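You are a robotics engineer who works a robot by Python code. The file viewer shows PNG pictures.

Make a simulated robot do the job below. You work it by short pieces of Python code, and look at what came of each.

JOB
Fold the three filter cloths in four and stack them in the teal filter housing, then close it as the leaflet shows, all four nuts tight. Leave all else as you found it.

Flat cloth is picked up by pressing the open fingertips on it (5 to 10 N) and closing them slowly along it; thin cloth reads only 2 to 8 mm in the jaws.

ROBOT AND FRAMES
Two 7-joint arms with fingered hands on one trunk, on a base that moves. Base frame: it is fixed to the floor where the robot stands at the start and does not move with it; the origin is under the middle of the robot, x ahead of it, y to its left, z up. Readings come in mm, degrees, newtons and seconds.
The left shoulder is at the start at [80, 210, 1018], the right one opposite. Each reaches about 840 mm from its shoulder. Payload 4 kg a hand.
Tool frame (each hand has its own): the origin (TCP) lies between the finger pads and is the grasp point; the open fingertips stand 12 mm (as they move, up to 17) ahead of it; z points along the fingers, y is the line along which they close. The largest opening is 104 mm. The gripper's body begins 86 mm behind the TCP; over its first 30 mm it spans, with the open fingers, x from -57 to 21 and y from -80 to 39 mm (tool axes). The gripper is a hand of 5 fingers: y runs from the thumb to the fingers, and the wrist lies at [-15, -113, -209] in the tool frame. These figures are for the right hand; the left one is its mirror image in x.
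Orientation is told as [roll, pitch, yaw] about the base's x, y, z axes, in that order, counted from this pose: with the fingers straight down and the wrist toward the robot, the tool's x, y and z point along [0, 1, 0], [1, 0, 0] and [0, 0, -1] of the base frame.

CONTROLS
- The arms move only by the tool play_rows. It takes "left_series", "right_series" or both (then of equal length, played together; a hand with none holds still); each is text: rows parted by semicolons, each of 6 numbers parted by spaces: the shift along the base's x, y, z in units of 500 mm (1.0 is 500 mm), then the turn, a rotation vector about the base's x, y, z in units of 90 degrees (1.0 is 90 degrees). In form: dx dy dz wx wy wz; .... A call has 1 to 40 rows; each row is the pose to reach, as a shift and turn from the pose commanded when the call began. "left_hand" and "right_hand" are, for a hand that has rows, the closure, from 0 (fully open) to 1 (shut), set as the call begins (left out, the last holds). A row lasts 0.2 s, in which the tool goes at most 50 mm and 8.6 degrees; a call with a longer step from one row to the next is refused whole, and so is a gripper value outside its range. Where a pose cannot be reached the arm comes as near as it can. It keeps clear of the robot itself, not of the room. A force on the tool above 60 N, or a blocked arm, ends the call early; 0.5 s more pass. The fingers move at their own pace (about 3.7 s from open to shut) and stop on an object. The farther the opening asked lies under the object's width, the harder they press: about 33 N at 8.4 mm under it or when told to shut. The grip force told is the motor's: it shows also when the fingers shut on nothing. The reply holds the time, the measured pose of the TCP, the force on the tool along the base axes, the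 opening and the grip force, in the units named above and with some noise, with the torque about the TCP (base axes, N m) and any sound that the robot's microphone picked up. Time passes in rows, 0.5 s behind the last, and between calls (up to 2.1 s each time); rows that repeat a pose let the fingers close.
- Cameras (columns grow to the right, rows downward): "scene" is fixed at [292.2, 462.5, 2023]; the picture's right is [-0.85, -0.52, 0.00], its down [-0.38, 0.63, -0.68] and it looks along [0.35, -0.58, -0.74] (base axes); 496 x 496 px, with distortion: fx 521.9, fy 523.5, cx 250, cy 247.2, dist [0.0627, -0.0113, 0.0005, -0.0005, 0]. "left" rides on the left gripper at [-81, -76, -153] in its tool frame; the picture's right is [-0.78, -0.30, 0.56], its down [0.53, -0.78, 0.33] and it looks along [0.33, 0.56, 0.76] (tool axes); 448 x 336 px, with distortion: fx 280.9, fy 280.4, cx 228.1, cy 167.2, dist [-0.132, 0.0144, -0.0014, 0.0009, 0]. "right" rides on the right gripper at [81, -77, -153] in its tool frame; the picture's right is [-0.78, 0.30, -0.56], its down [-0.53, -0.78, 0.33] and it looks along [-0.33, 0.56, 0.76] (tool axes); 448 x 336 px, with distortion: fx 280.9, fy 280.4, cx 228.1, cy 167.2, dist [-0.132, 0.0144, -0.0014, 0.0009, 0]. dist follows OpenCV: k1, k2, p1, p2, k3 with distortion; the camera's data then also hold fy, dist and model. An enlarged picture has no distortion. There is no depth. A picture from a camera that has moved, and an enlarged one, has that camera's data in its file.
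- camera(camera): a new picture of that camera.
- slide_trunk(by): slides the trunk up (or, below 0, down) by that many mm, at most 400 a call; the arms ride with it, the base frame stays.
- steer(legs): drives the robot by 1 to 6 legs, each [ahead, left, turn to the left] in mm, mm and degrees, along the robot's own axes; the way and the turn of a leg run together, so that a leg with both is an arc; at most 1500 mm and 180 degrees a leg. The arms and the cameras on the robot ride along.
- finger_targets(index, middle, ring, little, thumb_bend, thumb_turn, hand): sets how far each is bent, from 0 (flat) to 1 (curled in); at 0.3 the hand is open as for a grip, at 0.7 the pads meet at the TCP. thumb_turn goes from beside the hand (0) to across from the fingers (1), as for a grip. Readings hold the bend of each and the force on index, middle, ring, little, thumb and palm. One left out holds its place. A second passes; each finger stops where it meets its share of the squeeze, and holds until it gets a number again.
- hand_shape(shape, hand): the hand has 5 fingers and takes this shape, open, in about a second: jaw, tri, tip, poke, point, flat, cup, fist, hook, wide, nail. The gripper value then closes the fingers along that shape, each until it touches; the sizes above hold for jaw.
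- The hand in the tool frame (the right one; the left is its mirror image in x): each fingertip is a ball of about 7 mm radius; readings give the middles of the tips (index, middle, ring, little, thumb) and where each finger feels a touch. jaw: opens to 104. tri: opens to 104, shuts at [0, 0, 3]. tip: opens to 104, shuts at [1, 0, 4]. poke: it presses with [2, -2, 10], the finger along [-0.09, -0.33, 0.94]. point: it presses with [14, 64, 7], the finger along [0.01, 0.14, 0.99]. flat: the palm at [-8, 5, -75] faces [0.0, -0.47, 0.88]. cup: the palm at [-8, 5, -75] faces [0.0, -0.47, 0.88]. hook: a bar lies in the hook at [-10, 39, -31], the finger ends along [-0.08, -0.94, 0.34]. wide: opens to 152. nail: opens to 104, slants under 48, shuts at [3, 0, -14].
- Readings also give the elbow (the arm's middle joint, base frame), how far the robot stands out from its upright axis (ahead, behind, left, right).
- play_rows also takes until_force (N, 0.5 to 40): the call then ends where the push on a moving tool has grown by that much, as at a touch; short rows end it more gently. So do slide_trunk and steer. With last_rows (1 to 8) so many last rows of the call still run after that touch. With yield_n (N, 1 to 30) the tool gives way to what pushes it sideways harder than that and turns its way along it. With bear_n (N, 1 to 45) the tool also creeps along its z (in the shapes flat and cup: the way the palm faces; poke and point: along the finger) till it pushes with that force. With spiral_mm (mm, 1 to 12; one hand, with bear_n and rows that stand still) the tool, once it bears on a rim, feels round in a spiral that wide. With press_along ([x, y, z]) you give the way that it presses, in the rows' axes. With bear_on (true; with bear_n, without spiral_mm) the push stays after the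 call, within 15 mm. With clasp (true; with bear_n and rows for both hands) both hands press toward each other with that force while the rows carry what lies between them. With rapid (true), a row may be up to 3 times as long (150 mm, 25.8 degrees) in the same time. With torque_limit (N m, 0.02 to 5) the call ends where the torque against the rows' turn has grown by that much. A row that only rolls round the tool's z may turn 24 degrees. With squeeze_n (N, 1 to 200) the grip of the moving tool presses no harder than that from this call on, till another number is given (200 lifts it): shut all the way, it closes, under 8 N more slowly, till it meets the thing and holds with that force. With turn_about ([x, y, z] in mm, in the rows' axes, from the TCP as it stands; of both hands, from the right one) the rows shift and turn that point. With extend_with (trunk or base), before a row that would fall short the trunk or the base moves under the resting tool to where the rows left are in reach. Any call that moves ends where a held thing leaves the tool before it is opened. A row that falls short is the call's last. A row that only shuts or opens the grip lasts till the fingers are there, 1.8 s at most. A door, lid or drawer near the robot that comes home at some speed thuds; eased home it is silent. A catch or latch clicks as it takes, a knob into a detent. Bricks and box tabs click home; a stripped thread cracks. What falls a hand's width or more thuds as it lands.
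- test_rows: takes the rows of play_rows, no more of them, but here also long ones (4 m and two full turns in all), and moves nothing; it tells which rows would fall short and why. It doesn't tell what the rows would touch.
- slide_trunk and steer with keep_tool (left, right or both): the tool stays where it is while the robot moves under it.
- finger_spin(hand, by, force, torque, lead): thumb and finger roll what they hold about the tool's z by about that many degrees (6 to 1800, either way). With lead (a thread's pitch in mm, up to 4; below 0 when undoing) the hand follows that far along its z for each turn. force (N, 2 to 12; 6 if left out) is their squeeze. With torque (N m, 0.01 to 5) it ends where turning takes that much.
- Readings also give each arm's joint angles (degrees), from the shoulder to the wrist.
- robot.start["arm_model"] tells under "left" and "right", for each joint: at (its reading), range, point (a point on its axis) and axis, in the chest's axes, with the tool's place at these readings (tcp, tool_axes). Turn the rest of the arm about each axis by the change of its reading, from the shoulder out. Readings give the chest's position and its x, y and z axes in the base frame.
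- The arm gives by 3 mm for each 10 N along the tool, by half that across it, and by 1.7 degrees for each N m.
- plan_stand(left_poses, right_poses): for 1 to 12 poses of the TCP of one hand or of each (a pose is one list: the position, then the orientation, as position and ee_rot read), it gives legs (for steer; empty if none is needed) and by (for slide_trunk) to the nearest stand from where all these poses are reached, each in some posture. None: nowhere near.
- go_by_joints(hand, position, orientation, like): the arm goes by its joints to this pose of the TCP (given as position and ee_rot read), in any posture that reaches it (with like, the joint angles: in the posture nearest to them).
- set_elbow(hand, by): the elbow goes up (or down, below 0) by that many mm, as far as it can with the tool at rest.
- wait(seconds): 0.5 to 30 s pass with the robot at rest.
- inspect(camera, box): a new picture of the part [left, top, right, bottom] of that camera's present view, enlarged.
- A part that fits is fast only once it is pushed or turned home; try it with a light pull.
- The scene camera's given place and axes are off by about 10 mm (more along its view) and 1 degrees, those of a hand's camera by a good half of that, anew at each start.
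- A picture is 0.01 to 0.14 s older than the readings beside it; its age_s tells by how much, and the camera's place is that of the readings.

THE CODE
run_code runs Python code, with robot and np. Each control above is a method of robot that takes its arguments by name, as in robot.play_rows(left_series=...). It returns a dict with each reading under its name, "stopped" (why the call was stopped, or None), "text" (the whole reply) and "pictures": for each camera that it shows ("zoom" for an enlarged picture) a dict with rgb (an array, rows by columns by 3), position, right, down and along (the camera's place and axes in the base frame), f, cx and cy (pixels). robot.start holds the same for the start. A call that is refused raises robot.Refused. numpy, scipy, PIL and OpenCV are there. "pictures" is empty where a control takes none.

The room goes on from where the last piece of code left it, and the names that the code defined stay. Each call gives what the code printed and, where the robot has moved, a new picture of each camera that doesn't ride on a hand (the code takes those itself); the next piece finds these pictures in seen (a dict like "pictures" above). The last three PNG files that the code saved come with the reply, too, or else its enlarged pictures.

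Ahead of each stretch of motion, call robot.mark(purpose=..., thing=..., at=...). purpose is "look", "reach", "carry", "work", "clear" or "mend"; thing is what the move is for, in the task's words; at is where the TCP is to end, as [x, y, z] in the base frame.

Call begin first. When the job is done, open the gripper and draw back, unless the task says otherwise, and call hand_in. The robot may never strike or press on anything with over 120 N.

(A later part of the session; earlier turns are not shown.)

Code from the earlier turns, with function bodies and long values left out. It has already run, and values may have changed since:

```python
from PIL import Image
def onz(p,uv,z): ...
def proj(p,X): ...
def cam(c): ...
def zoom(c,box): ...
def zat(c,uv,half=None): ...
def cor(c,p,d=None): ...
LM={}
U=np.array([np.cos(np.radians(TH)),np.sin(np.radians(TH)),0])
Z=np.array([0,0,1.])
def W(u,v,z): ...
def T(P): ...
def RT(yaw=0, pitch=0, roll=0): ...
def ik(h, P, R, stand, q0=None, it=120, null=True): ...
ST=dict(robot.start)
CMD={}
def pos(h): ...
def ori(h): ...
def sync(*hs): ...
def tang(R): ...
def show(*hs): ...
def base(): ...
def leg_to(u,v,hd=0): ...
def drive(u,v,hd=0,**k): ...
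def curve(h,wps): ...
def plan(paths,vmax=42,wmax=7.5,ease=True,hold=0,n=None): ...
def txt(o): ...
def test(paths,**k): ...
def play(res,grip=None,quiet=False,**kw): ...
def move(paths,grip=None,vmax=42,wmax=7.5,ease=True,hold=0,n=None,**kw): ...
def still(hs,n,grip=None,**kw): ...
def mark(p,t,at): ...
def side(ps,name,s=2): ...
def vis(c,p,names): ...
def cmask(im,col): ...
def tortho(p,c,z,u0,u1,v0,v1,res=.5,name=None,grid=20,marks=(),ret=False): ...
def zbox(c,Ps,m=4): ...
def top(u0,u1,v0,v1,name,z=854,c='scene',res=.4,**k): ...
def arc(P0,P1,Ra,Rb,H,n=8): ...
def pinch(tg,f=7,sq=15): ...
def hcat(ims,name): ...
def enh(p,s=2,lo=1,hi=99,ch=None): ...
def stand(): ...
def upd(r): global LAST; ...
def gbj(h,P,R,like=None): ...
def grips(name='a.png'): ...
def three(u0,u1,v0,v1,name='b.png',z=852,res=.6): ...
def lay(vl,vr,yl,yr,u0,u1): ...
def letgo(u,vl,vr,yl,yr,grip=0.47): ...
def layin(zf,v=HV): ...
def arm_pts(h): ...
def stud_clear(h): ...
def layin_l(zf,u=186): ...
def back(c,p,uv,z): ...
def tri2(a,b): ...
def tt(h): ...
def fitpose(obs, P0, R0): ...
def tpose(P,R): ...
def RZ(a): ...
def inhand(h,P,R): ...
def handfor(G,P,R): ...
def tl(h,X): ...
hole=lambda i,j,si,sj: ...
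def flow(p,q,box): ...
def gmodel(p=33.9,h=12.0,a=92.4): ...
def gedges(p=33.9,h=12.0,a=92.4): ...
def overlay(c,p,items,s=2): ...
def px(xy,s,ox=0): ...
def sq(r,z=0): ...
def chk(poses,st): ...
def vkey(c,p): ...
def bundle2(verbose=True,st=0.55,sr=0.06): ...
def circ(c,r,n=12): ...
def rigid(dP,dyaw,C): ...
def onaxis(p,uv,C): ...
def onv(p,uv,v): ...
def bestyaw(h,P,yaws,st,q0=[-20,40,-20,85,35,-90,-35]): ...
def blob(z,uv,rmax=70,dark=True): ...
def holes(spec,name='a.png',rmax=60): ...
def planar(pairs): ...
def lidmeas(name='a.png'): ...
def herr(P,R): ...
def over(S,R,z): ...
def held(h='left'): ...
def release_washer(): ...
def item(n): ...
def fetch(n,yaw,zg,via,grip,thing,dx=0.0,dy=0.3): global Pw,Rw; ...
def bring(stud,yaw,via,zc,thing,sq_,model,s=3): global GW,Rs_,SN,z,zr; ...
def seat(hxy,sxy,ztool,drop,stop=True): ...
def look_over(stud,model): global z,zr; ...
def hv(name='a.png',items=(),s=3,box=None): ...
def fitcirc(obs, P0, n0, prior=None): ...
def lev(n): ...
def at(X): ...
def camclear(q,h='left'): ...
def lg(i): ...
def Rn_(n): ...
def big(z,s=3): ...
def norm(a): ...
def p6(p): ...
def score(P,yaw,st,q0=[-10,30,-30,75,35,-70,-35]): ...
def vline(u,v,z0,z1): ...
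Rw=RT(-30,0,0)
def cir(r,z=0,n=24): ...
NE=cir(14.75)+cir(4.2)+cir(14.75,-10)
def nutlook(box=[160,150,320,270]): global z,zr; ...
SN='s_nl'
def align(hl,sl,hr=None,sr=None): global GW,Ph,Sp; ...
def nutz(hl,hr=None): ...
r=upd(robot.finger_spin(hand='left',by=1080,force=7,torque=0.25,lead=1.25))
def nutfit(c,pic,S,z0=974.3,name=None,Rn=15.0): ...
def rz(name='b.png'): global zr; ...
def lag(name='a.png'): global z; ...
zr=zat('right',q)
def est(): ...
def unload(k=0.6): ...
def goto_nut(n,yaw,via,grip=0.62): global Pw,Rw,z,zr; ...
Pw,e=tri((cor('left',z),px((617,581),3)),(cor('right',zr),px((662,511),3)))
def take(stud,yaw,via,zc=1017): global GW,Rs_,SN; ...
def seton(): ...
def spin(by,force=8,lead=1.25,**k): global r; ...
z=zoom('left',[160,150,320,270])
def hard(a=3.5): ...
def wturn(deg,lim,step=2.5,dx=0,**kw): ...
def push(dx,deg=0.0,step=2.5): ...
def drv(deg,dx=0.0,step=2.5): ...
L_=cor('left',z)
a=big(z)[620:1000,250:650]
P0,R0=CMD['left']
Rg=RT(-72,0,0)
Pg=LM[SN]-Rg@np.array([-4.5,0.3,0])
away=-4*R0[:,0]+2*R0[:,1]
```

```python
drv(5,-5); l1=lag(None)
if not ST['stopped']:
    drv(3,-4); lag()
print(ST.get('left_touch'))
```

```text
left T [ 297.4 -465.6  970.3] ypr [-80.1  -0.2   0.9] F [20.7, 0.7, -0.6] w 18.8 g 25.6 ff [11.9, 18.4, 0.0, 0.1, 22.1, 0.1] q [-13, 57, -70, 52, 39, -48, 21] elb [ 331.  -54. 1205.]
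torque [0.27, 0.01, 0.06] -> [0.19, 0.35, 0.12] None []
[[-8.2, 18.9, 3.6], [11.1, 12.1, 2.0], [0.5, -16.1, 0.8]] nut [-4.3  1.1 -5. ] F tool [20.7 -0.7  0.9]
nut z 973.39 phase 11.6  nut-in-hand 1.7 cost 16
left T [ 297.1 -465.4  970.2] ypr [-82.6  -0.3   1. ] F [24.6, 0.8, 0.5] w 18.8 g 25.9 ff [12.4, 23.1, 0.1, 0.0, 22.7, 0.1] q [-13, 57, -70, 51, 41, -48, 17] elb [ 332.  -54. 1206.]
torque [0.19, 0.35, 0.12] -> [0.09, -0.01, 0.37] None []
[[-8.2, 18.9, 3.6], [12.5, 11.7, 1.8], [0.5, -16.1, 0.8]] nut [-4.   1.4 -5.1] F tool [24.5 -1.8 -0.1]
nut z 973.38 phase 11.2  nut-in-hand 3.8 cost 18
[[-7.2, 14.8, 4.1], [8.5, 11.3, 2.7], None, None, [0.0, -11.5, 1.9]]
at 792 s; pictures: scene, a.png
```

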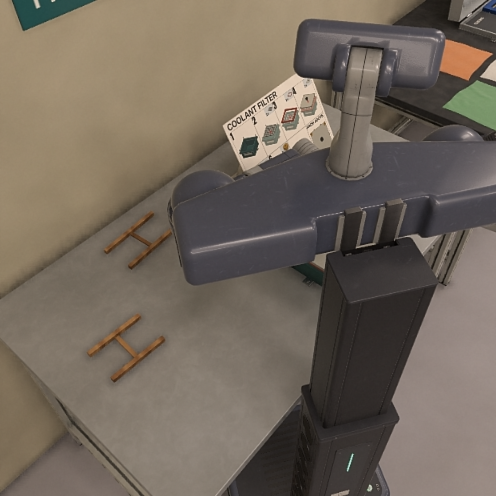

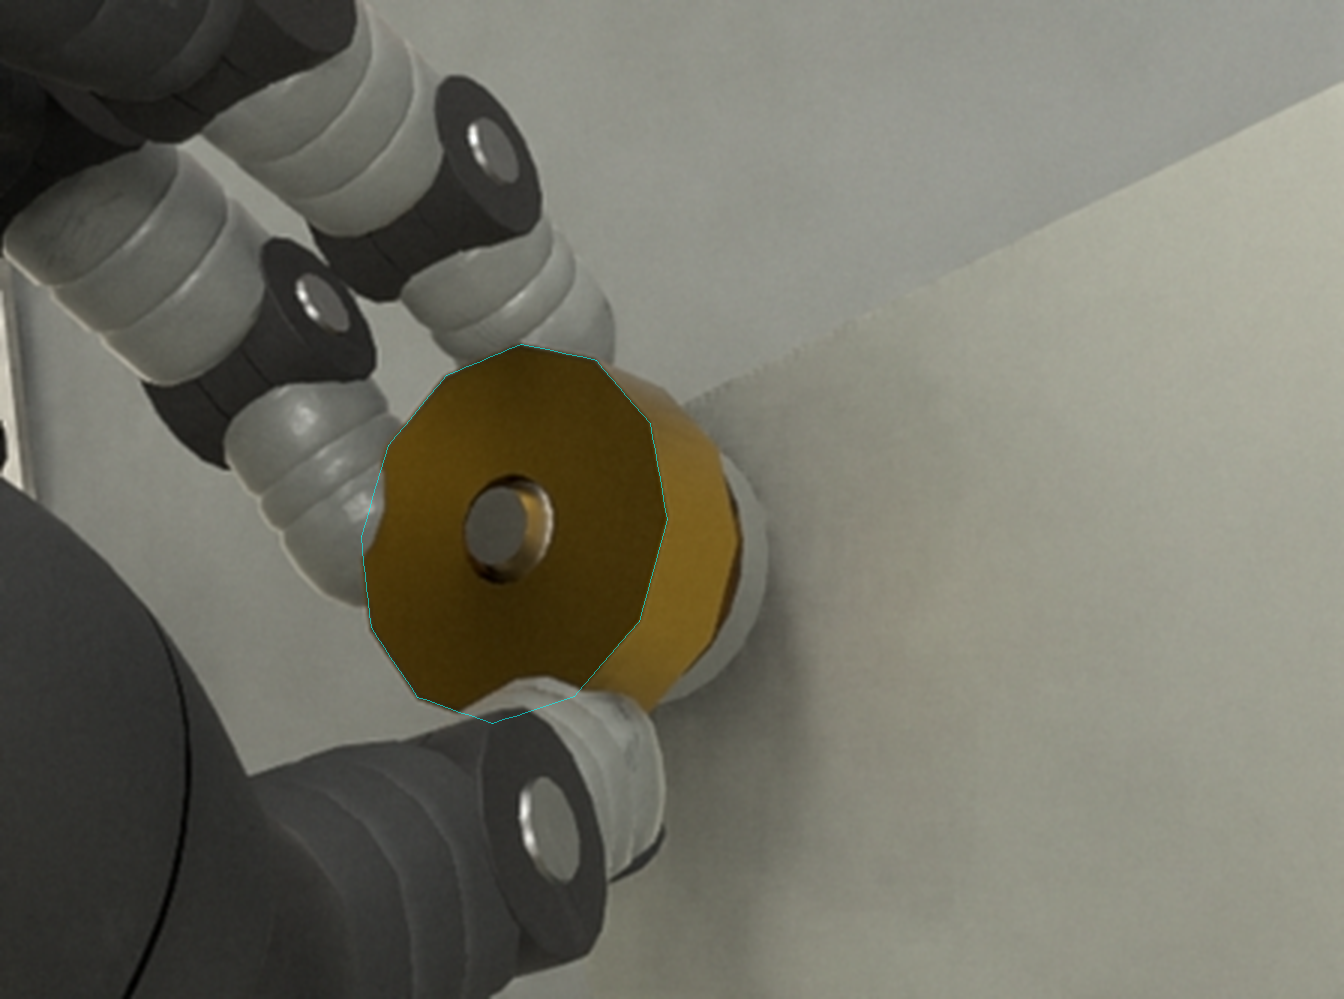

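```python
drv(4,-7); lag(); print(ST.get('left_touch'))
```

```text
left T [ 296.9 -465.   970.2] ypr [-86.1  -0.2   1.3] F [32.5, -2.8, -1.0] w 18.9 g 26.9 ff [13.5, 29.8, 0.0, 0.0, 21.6, 0.1] q [-12, 57, -70, 52, 44, -47, 12] elb [ 332.  -53. 1206.]
torque [0.09, -0.01, 0.37] -> [0.19, 0.09, 0.57] None []
[[-8.4, 19.3, 4.2], [12.5, 11.7, 1.8], [0.1, -16.3, 2.1]] nut [-3.7  2.1 -5.2] F tool [32.6 -0.6  1.7]
nut z 973.19 phase 12.0  nut-in-hand 8.1 cost 19
[[-6.9, 15.7, 3.9], [9.1, 11.1, 2.2], None, None, [-1.6, -10.9, 1.4]]
at 793 s; pictures: scene, a.png
```

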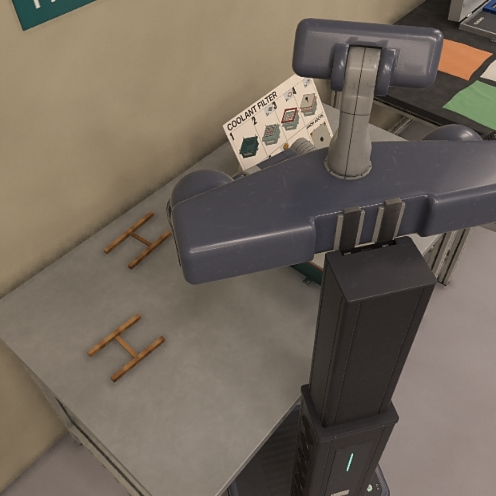

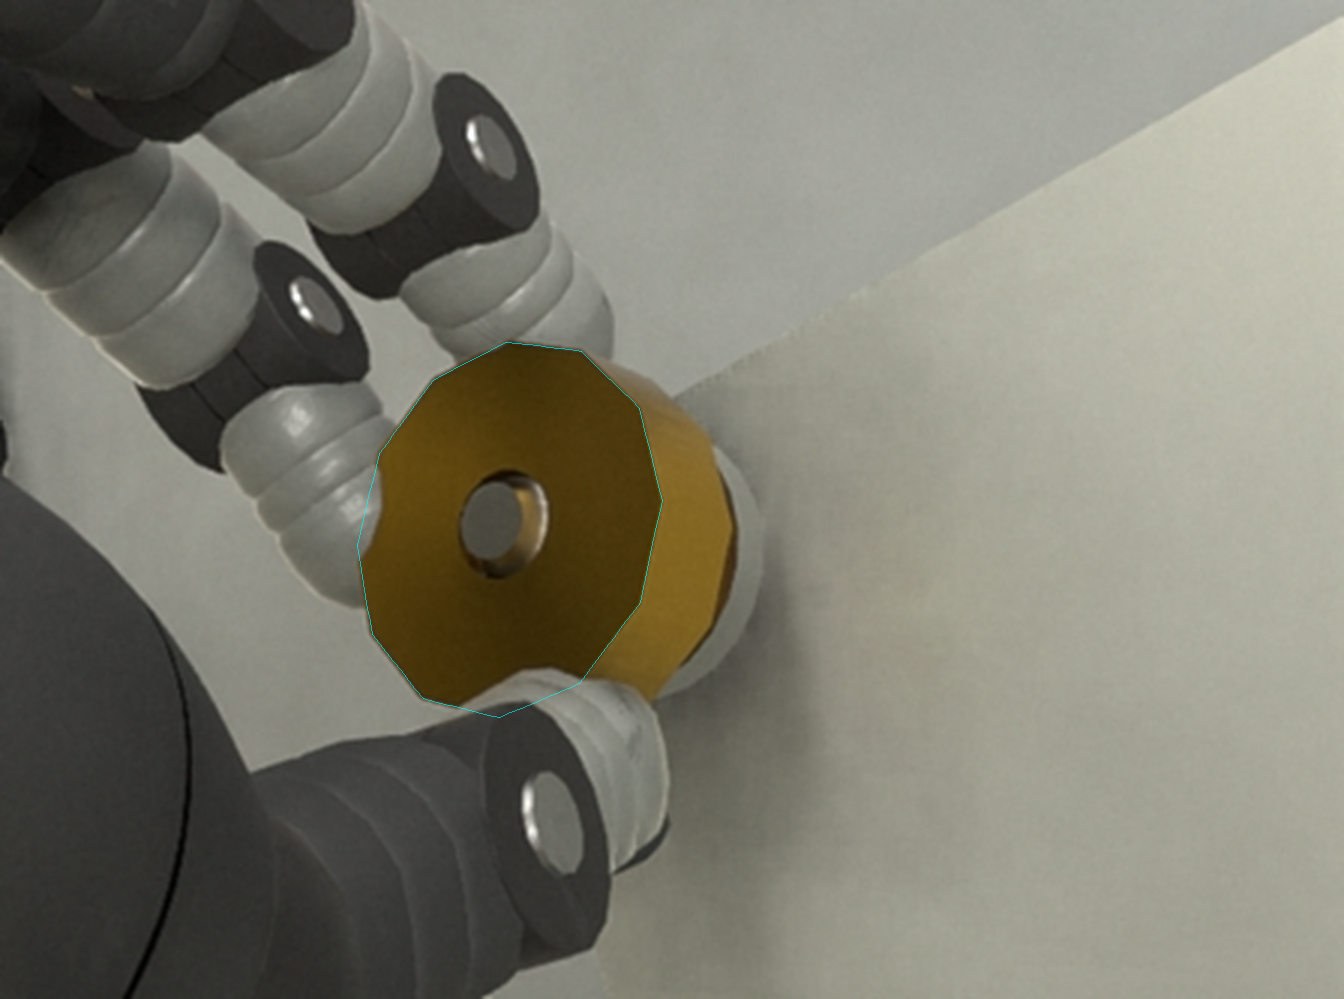

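```python
def letgo():
    mark('clear','nut',pos('left')+Z*30)
    d=(pos('left')-CMD['left'][0])*[1,1,0]; n=max(1,int(np.ceil(np.linalg.norm(d)/7)))
    play({'left':np.array([np.concatenate([d*(i+1)/n,[0,0,0]]) for i in range(n)])},squeeze_n=7)
    P0,R0=CMD['left']
    move({'left':[(P0+Z*1,None),(P0+Z*28,None)]},grip=0.5,n=5,ease=False) if False else play({'left':np.array([[0,0,z_,0,0,0] for z_ in (0,0,5,16,28)],float)},grip=0.5)
    lag(None)
    upd(robot.hand_shape(shape='tip',hand='left')); sync('left')
def goto_nut(n,yaw,via,grip=0.62):
    global Pw,Rw,z,zr
    Pw=LM[n].copy(); Pw[2]=875.4; Rw=RT(yaw,0,0); Pg=Pw.copy(); Pg[2]=873.8
    mark('reach','nut',Pg)
    move({'left':via+[(Pg+Z*80-U*18,Rw),(Pg+Z*27,Rw)]},grip=grip,hold=1); print(tt('left')[[0,4]].tolist(),ST['stopped'])
    z=hv('a.png',[(Pw,RZ(0),NE,(0,255,255,110))],3,[160,150,320,270])
    pr=cam('right'); q=proj(cor('right',pr),Pw)[0]
    zr=zat('right',q); overlay('right',zr,[(Pw,RZ(0),NE,(0,255,255,90))],3).save('b.png')
for n,P in (('n3',W(598,-303,873)),('n4',W(651,-292,873))):
    for cz in (1372,1330,1290): print(n,cz,[(y,int(score(P,y,(-35,-11,-34.6,cz))[0])) for y in (-25,-35,-45,-55)])
letgo()
goto_nut('n3',-38,[(W(345,-405,1022),RT(-72,0,0)),(W(470,-305,1005),RT(-50,0,0))])
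```

```text
n3 1372 [(-25, 20), (-35, 22), (-45, 21), (-55, 16)]
n3 1330 [(-25, 32), (-35, 34), (-45, 33), (-55, 30)]
n3 1290 [(-25, 37), (-35, 37), (-45, 37), (-55, 37)]
n4 1372 [(-25, -68), (-35, -17), (-45, -12), (-55, -58)]
n4 1330 [(-25, 10), (-35, 12), (-45, 7), (-55, -7)]
n4 1290 [(-25, 25), (-35, 26), (-45, 24), (-55, 19)]
left T [ 299.9 -465.   970.5] ypr [-87.4  -0.1   0.5] F [6.4, -1.3, -0.8] w 21.1 g 7.3 ff [5.2, 10.1, 0.0, 0.0, 5.4, 0.0] q [-12, 57, -69, 50, 48, -46, 7] elb [ 334.  -51. 1206.]
left T [ 296.2 -465.2  999.2] ypr [-87.9  -0.2   0.4] F [0.3, -0.1, -2.6] w 52.0 g 0.1 ff [0.0, 0.0, 0.0, 0.0, 0.0, 0.0] q [-11, 59, -68, 54, 48, -50, 8] elb [ 341.  -50. 1213.]
nut z 973.01 phase 12.2  nut-in-hand 10.1 cost 2
left T [ 598.2 -302.2  900.9] ypr [-38.3  -0.   -0.1] F [0.4, -1.3, -0.1] w 41.4 g 0.1 ff [0.0, 0.1, 0.0, 0.0, 0.0, 0.1] q [10, 53, -64, 34, 32, -38, 29] elb [ 370.   34. 1188.]
[[-0.7, 27.3, 3.8], [0.1, -28.4, 3.2]] None
at 801 s; pictures: scene, a.png, b.png
```

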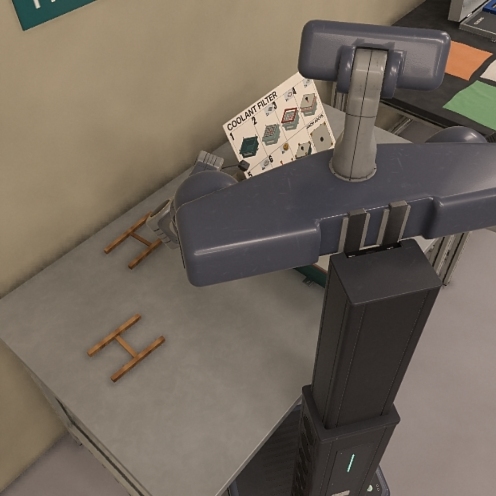

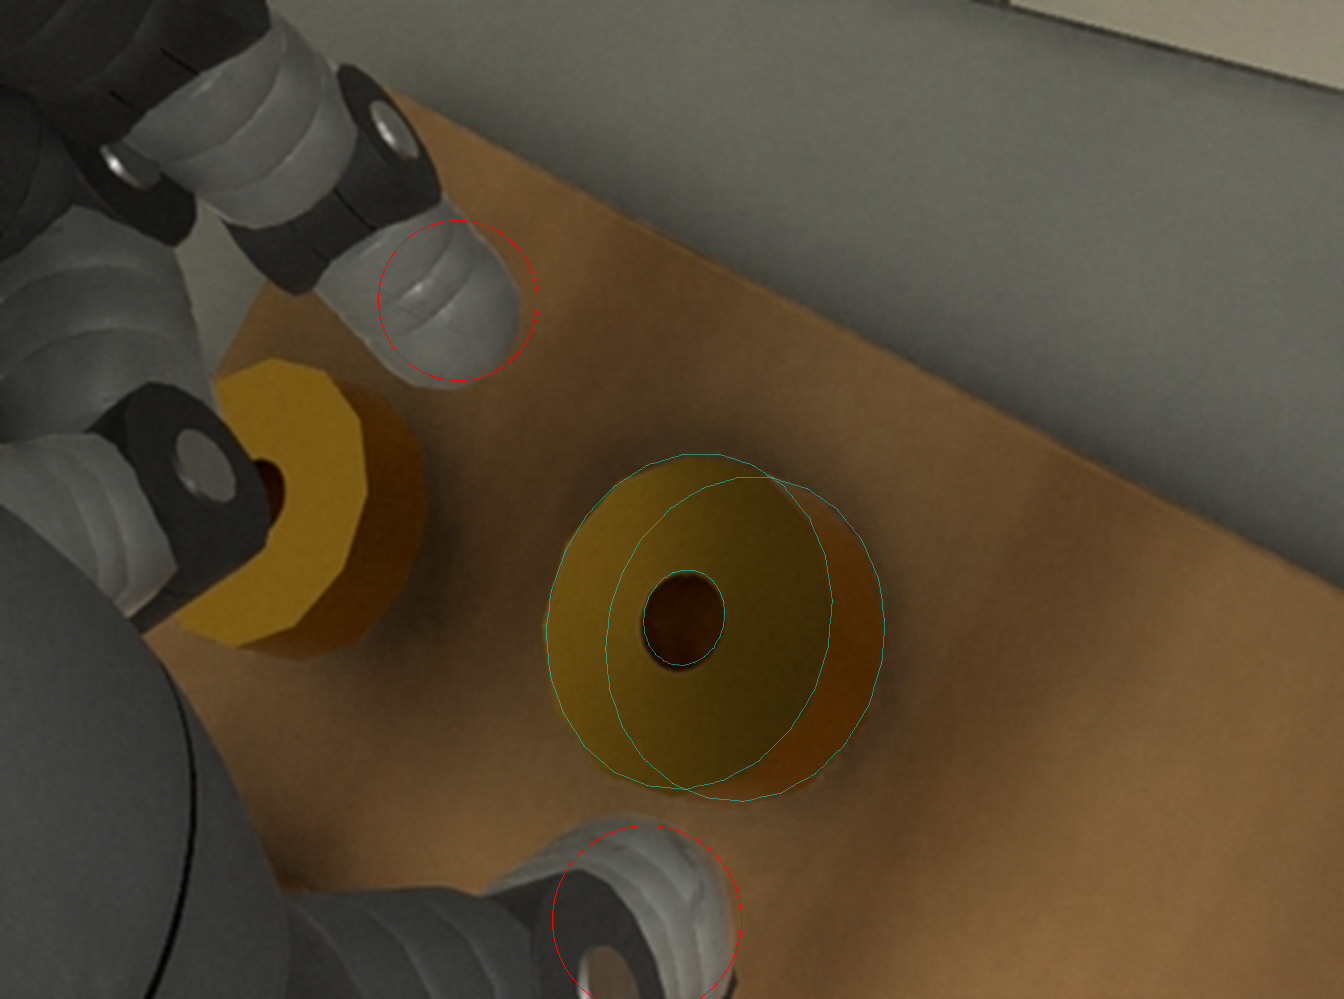

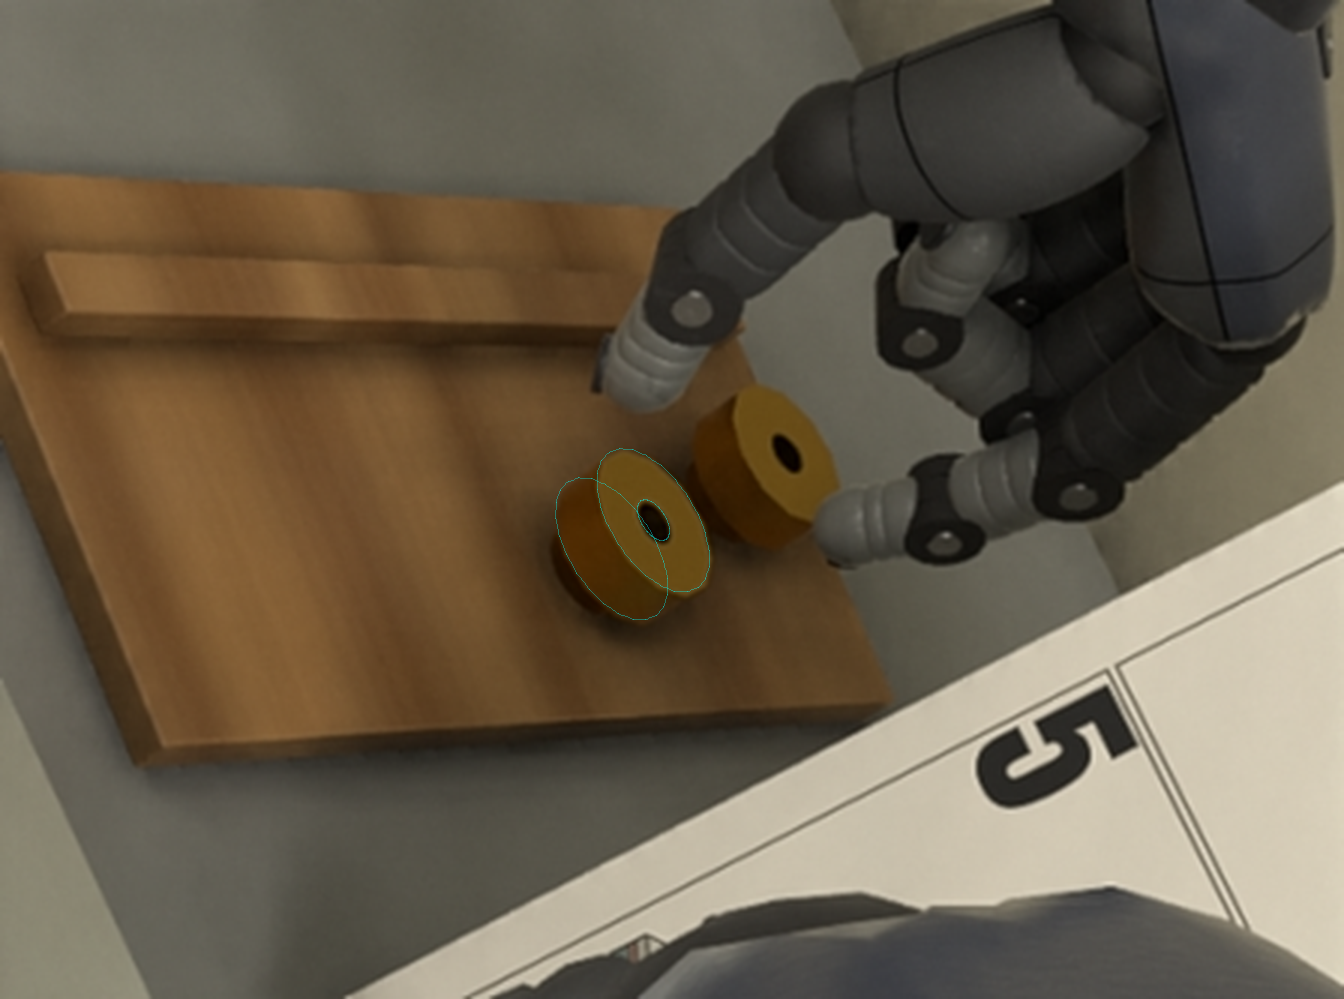

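```python
Pw=onz(cor('left',z),px((683,622),3),875.4); print(T(Pw).round(1))
take('s_fl',-52,[(W(550,-292,960),RT(-40,0,0)),(W(420,-270,1022),RT(-46,0,0)),(W(312,-260,1027),RT(-51,0,0))])
```

```text
[ 598.1 -302.4  875.4]
left T [ 597.6 -302.4  873.4] ypr [-37.8  -0.1   0. ] F [-0.4, -1.2, -0.1] w 41.4 g 0.0 ff [0.0, 0.1, 0.0, 0.0, 0.0, 0.0] q [6, 53, -63, 26, 32, -33, 28] elb [ 363.   18. 1186.]
nut in hand [ 0.3  0.4 -2. ]
left T [ 597.7 -302.6  873.6] ypr [-37.8  -0.1   0. ] F [-0.8, -0.8, 0.0] w 27.1 g 7.0 ff [5.2, 0.0, 0.0, 0.0, 5.4, 0.1] q [6, 53, -63, 26, 32, -33, 28] elb [ 363.   18. 1186.]
[[-0.9, 19.2, 3.1], [0.1, -21.4, 3.2]] [[-1.0, 12.9, 4.2], None, None, None, [0.1, -15.6, 3.0]]
left T [ 290.9 -258.8 1017.6] ypr [-52.    0.1   0. ] F [1.2, -2.3, -0.9] w 27.0 g 7.0 ff [5.3, 0.0, 0.1, 0.0, 5.3, 0.0] q [26, 33, -86, 108, 6, -83, 50] elb [ 313.  112. 1122.]
[[-0.9, 19.2, 3.1], [0.1, -21.4, 3.2]] [[-1.0, 13.5, 4.0], None, None, None, [0.0, -15.1, 2.6]] None
right px [255.  57.]
at 808 s; pictures: scene, a.png, b.png
```

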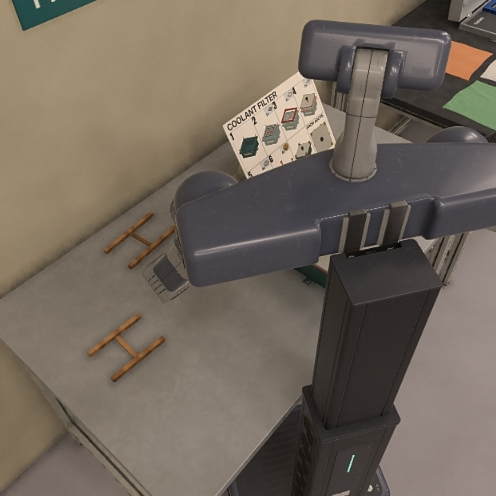

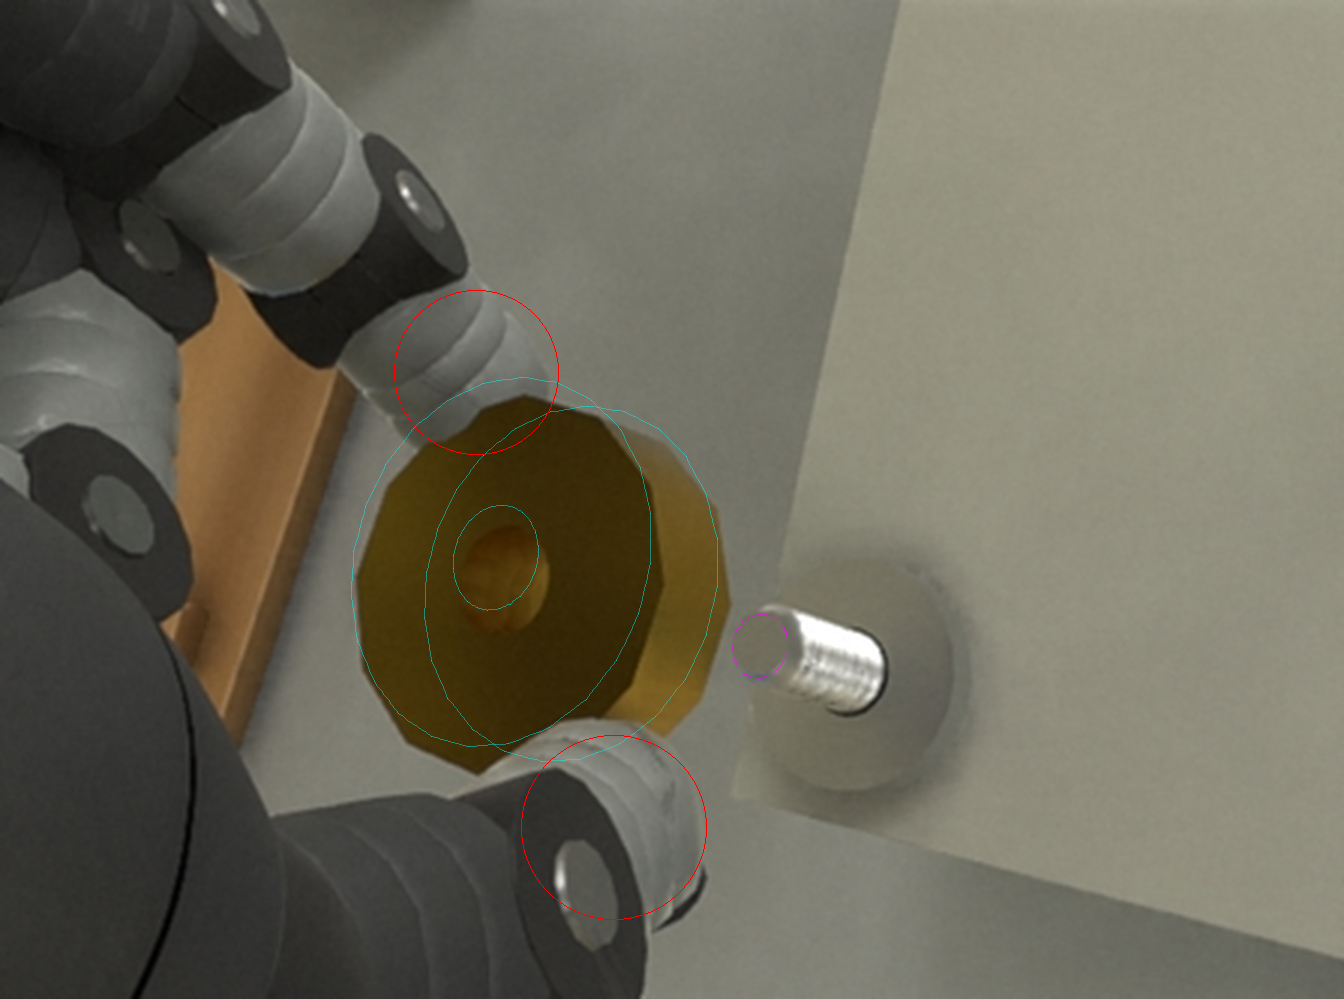

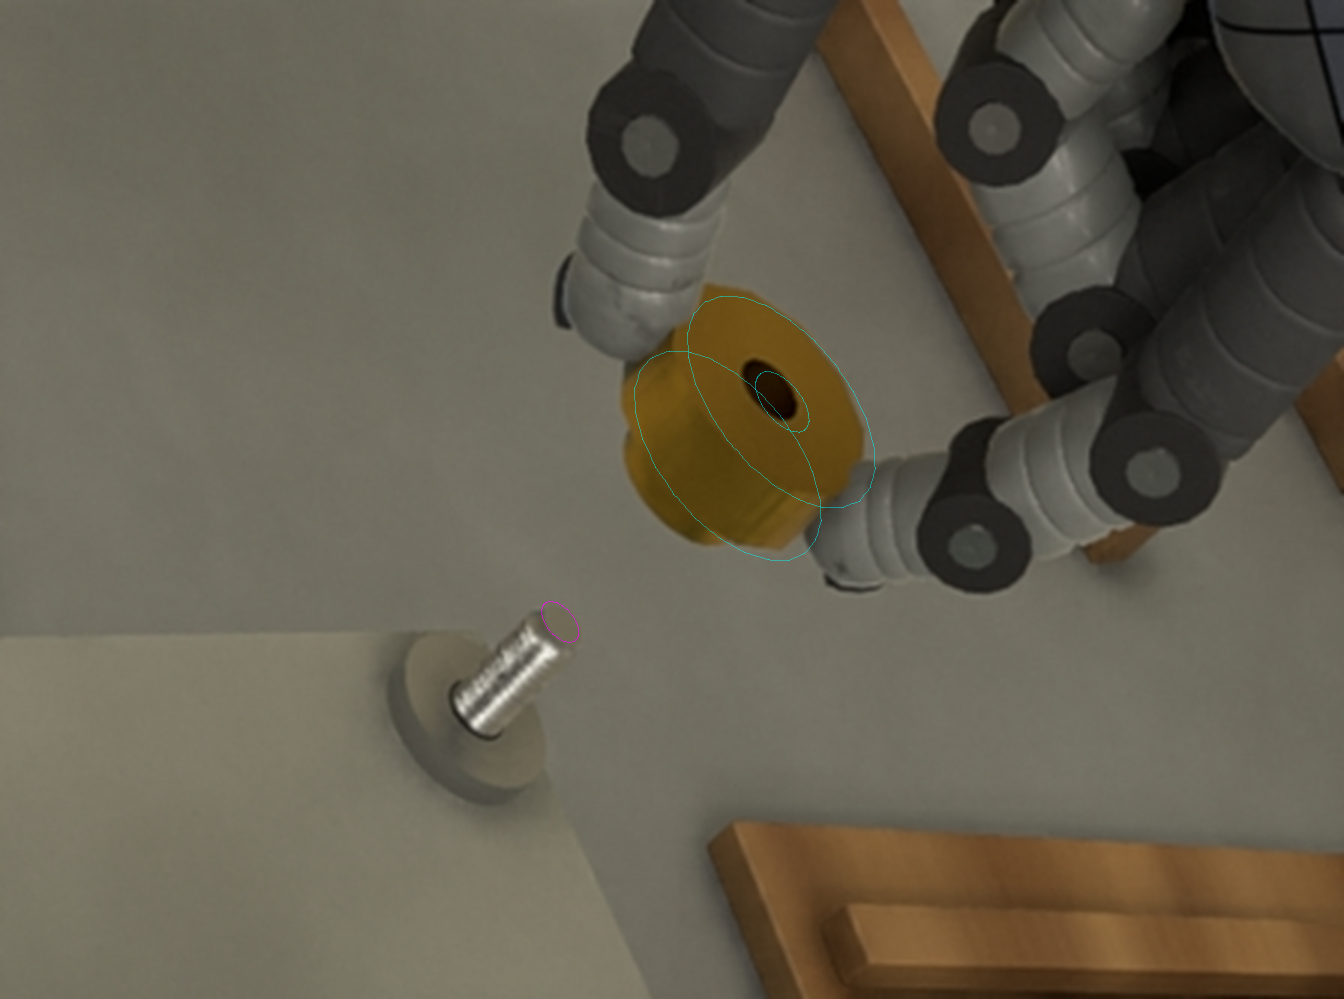

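```python
align((506,579),(762,643),(770,390),(560,624)); seton()
```

```text
[0.1, 0.1] [0.0, 0.0]
tool [ 291.6 -258.7 1017.1] hole [ 290. -258. 1019.] stud [ 291.9 -259.4  975.4] in hand [-0.8 -1.5 -1.9]
left T [ 292.6 -260.3  978. ] ypr [-52.    0.1   0. ] F [0.2, -0.7, 0.2] w 26.8 g 6.7 ff [5.3, 0.0, 0.0, 0.1, 5.4, 0.0] q [30, 29, -90, 103, 2, -76, 49] elb [ 296.  126. 1113.]
None
left T [ 292.6 -260.3  977.3] ypr [-52.    0.1  -0.1] F [-0.7, -0.5, 3.7] w 27.0 g 6.7 ff [5.4, 0.0, 0.1, 0.1, 6.2, 0.0] q [30, 29, -90, 103, 2, -76, 49] elb [ 296.  126. 1113.]
nut top over stud tip 3.8 [-0.34, -0.78, 1.94]
[[-1.1, 17.7, 3.5], [-0.3, -19.7, 2.3]] [[-1.8, 14.2, 3.3], None, None, None, [-0.1, -15.1, 3.0]] None
right px [249.  63.]
at 812 s; pictures: scene, a.png, b.png
```

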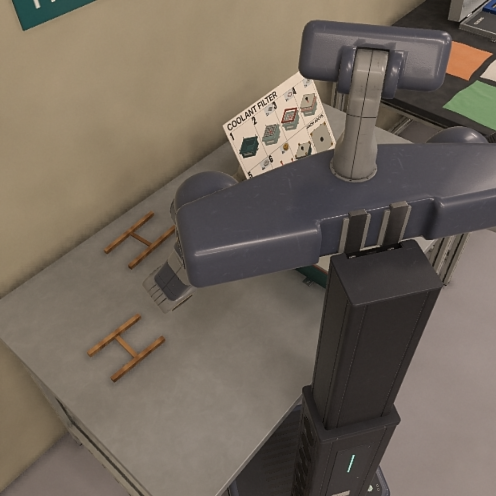

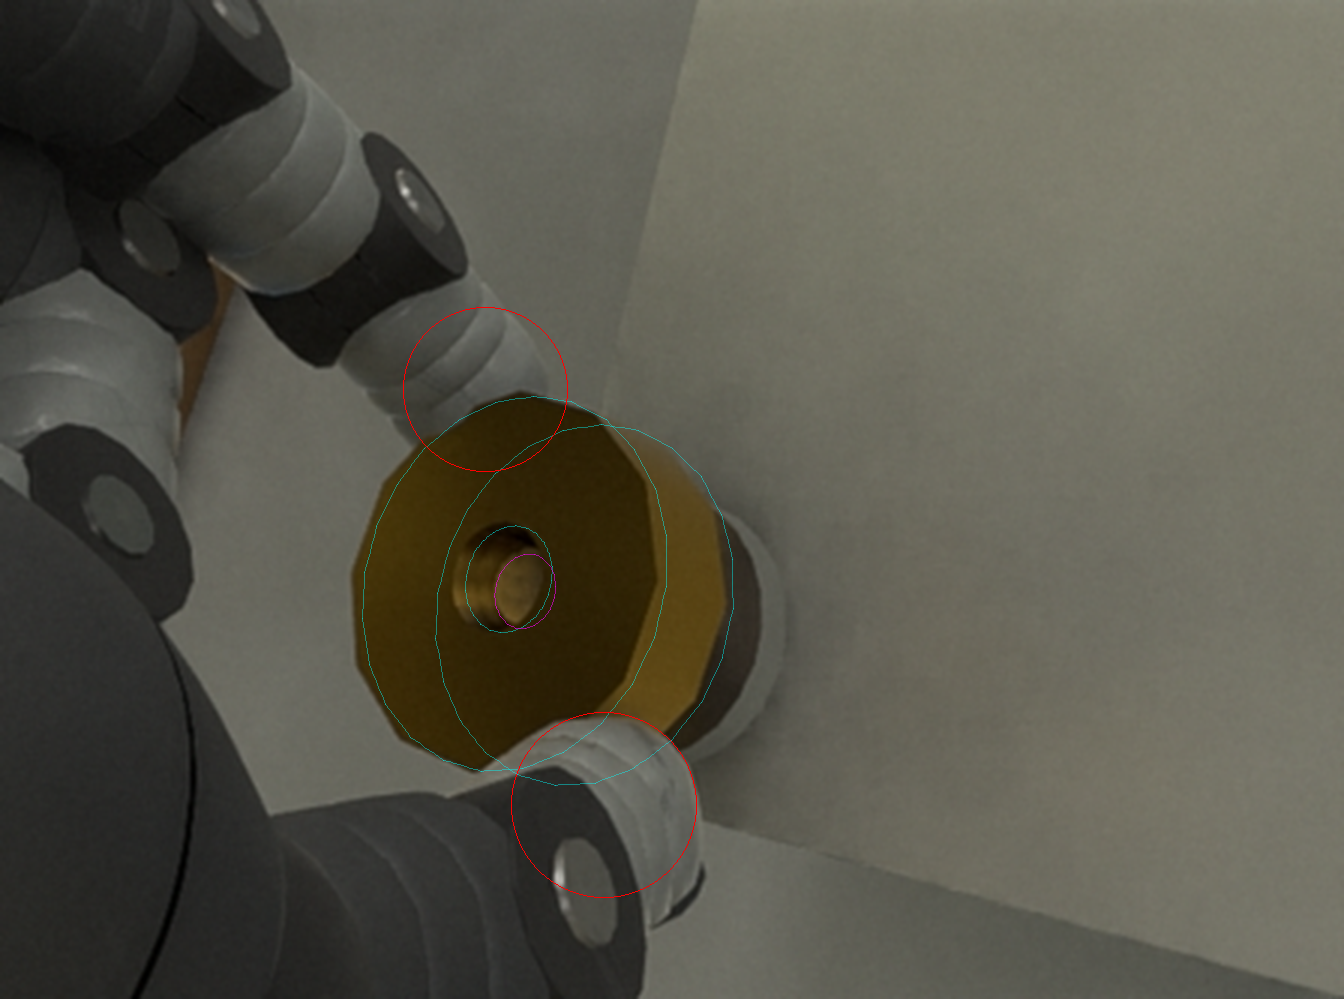

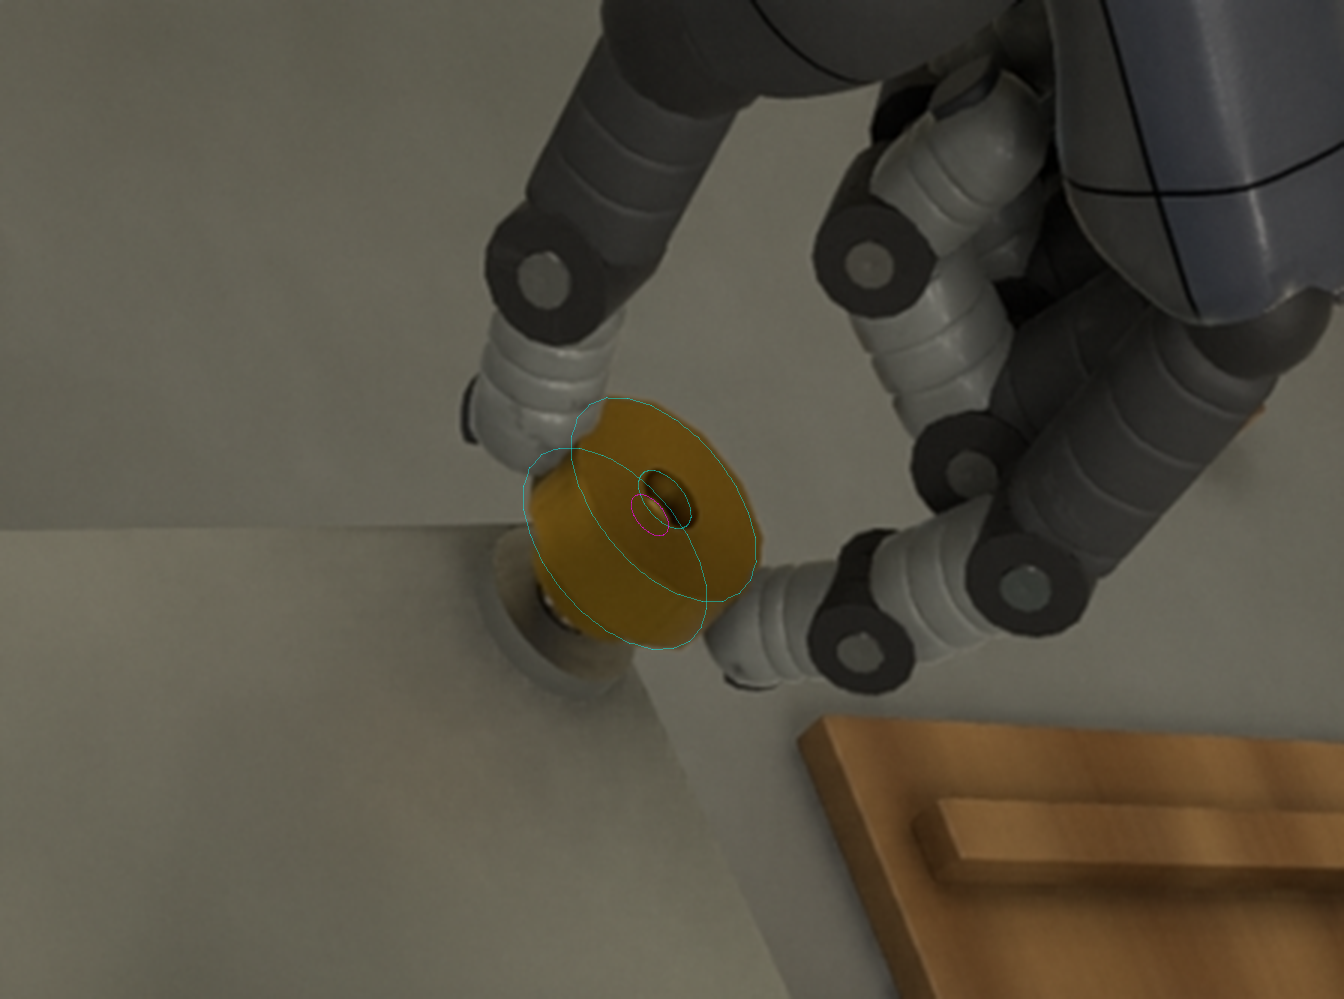

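```python
z=zoom('left',[160,150,320,270]); print(nutfit('left',z,LM[SN],979.3))
mark('work','nut',pos('left')-Z*5)
spin(1140,8); lag(None)
if not r['stopped']:
    spin(260,12); lag()
print(rz())
```

```text
(np.float64(979.36), np.float64(8.1), np.float64(0.48), np.float64(11.2))
>> None ['fingers rolled: 1139.0', 'strokes: 30']
took 59.3 ['time_s: 871.0', 'fingers rolled: 1139.0', 'strokes: 30'] None
left T [ 293.  -260.7  972.1] ypr [-52.    0.1   0. ] F [0.4, -1.3, -0.9] w 35.4 g 0.0 ff [0.0, 0.0, 0.0, 0.1, 0.0, 0.1] q [31, 29, -91, 102, 2, -75, 49] elb [ 295.  126. 1112.]
nut z 974.95 phase 12.2  nut-in-hand 4.2 cost 6
>> None ['fingers rolled: 258.0', 'strokes: 10']
took 22.6 ['time_s: 893.6', 'fingers rolled: 258.0', 'strokes: 10'] None
left T [ 292.7 -260.7  971.5] ypr [-52.    0.1   0. ] F [0.0, -1.0, -0.2] w 34.6 g 0.0 ff [0.0, 0.1, 0.0, 0.0, 0.1, 0.1] q [31, 29, -91, 102, 2, -75, 49] elb [ 294.  127. 1112.]
nut z 974.31 phase 6.0  nut-in-hand 28.0 cost 5
(np.float64(974.0), np.float64(6.5), np.float64(0.35), np.float64(3.1))
at 894 s; pictures: scene, a.png, b.png
```

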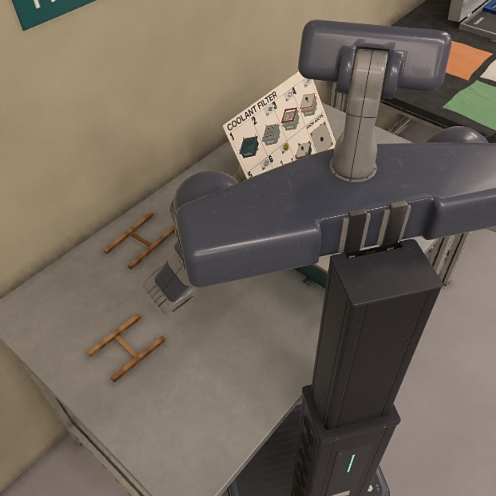

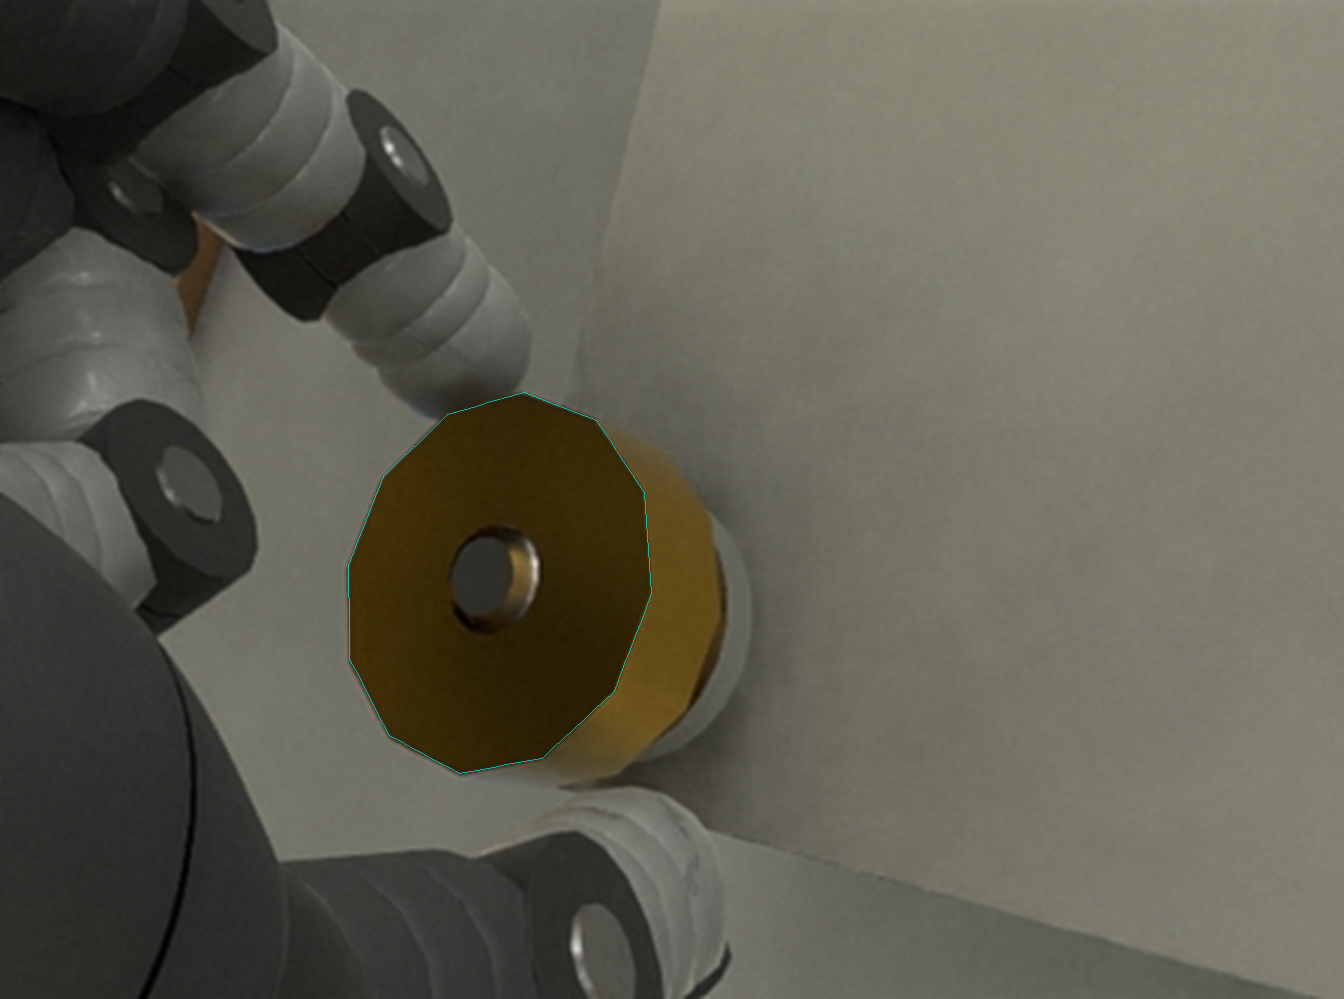

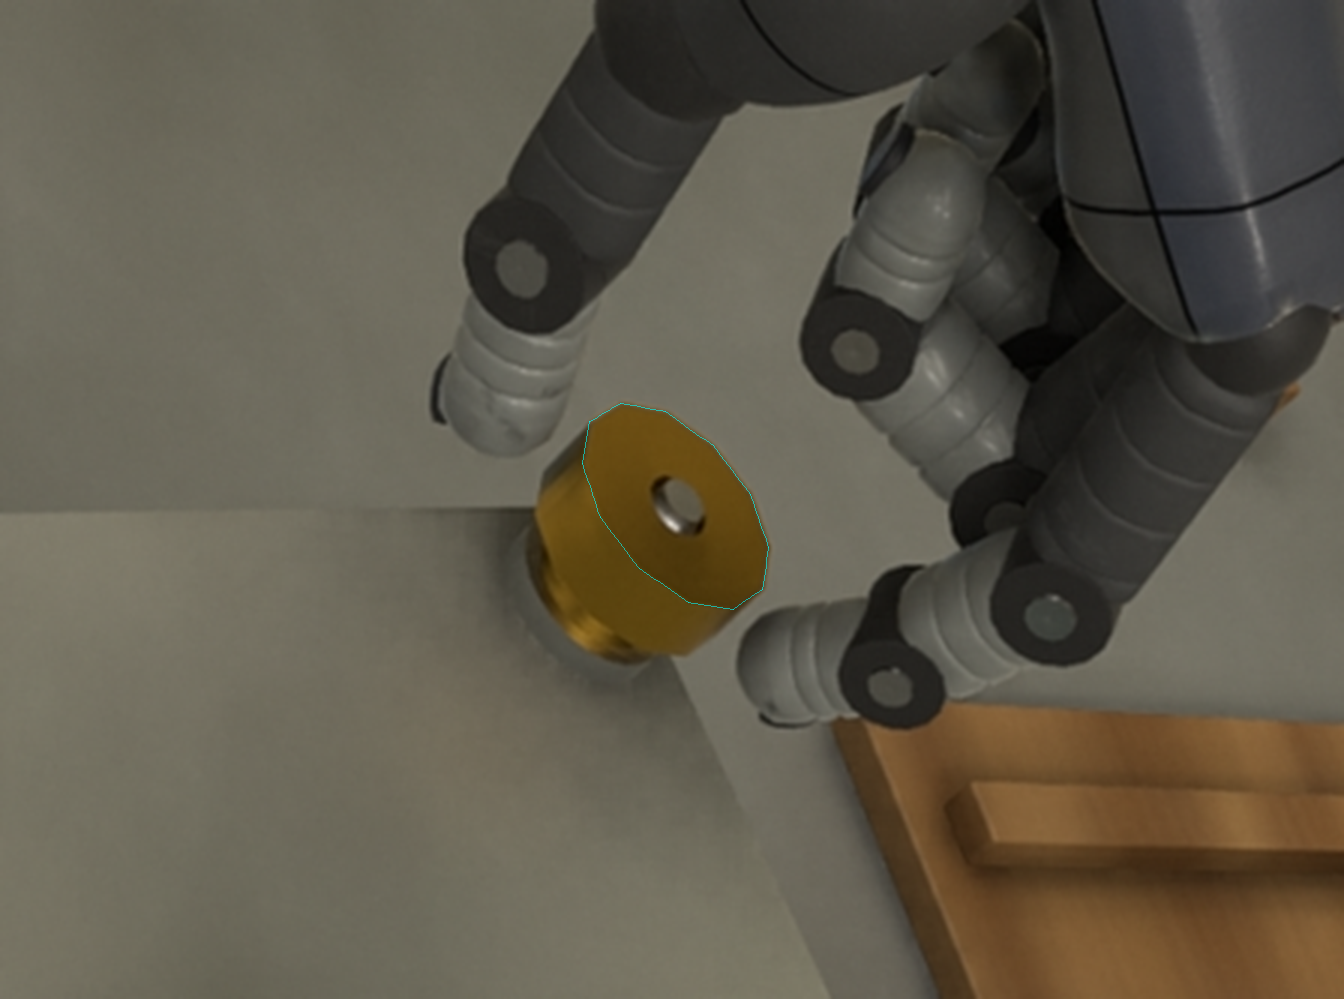

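```python
def trigrip(a=4.5):
    global Rg
    sync('left'); P0,R0=CMD['left']; Rg=RT(tang(R0)[0],0,0); Pg=LM[SN]-Rg@np.array([-a,0.3,0]); Pg[2]=970.6
    mark('work','nut',Pg)
    move({'left':[(P0+Z*11,None),(Pg+Z*22,Rg)]},vmax=12,ease=False,quiet=True)
    upd(robot.hand_shape(shape='tri',hand='left')); sync('left')
    move({'left':[(Pg+Z*10,Rg),(Pg,Rg)]},grip=0.58,vmax=3,hold=1,quiet=True); print('open',ST['left_gripper_width'],'nut',tl('left',LM[SN]))
    still(['left'],5,grip=1.0,squeeze_n=26); print(tt('left')[[0,1,4]].tolist(),ST.get('left_touch'),'nut',tl('left',LM[SN])); return lag(None)
l0=trigrip(4.0)
drv(8,-10); lag()
```

```text
open 43.9 nut [-4.2 -0.4 -4.6]
left T [ 296.1 -255.2  970.6] ypr [-51.8  -0.    0. ] F [2.5, 3.4, 0.0] w 16.9 g 25.5 ff [13.6, 8.6, 0.1, 0.1, 21.4, 0.0] q [33, 28, -92, 102, 1, -75, 48] elb [ 290.  133. 1110.]
[[-9.9, 19.8, 3.8], [10.9, 6.0, 1.3], [0.2, -16.3, 1.8]] [[-8.9, 15.5, 4.2], [5.9, 5.5, 0.4], None, None, [-1.4, -11.1, 1.9]] nut [-5.7  0.5 -4.8]
nut z 974.32 phase 5.8  nut-in-hand 27.6 cost 17
left T [ 297.2 -255.5  970.5] ypr [-58.9  -0.    0.4] F [13.1, 10.0, 1.6] w 15.1 g 25.6 ff [14.4, 18.8, 0.0, 0.0, 23.4, 0.0] q [35, 31, -94, 102, 7, -71, 42] elb [ 305.  136. 1118.]
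torque [0.06, 0.15, 0.31] -> [0.35, 0.14, 0.3] None []
[[-9.9, 19.8, 3.8], [9.3, 6.7, 1.3], [-0.7, -16.9, 1.5]] nut [-6.3  0.4 -4.9] F tool [15.8 -4.6 -1.5]
nut z 974.08 phase 2.1  nut-in-hand 1.0 cost 25
at 902 s; pictures: scene, a.png
```

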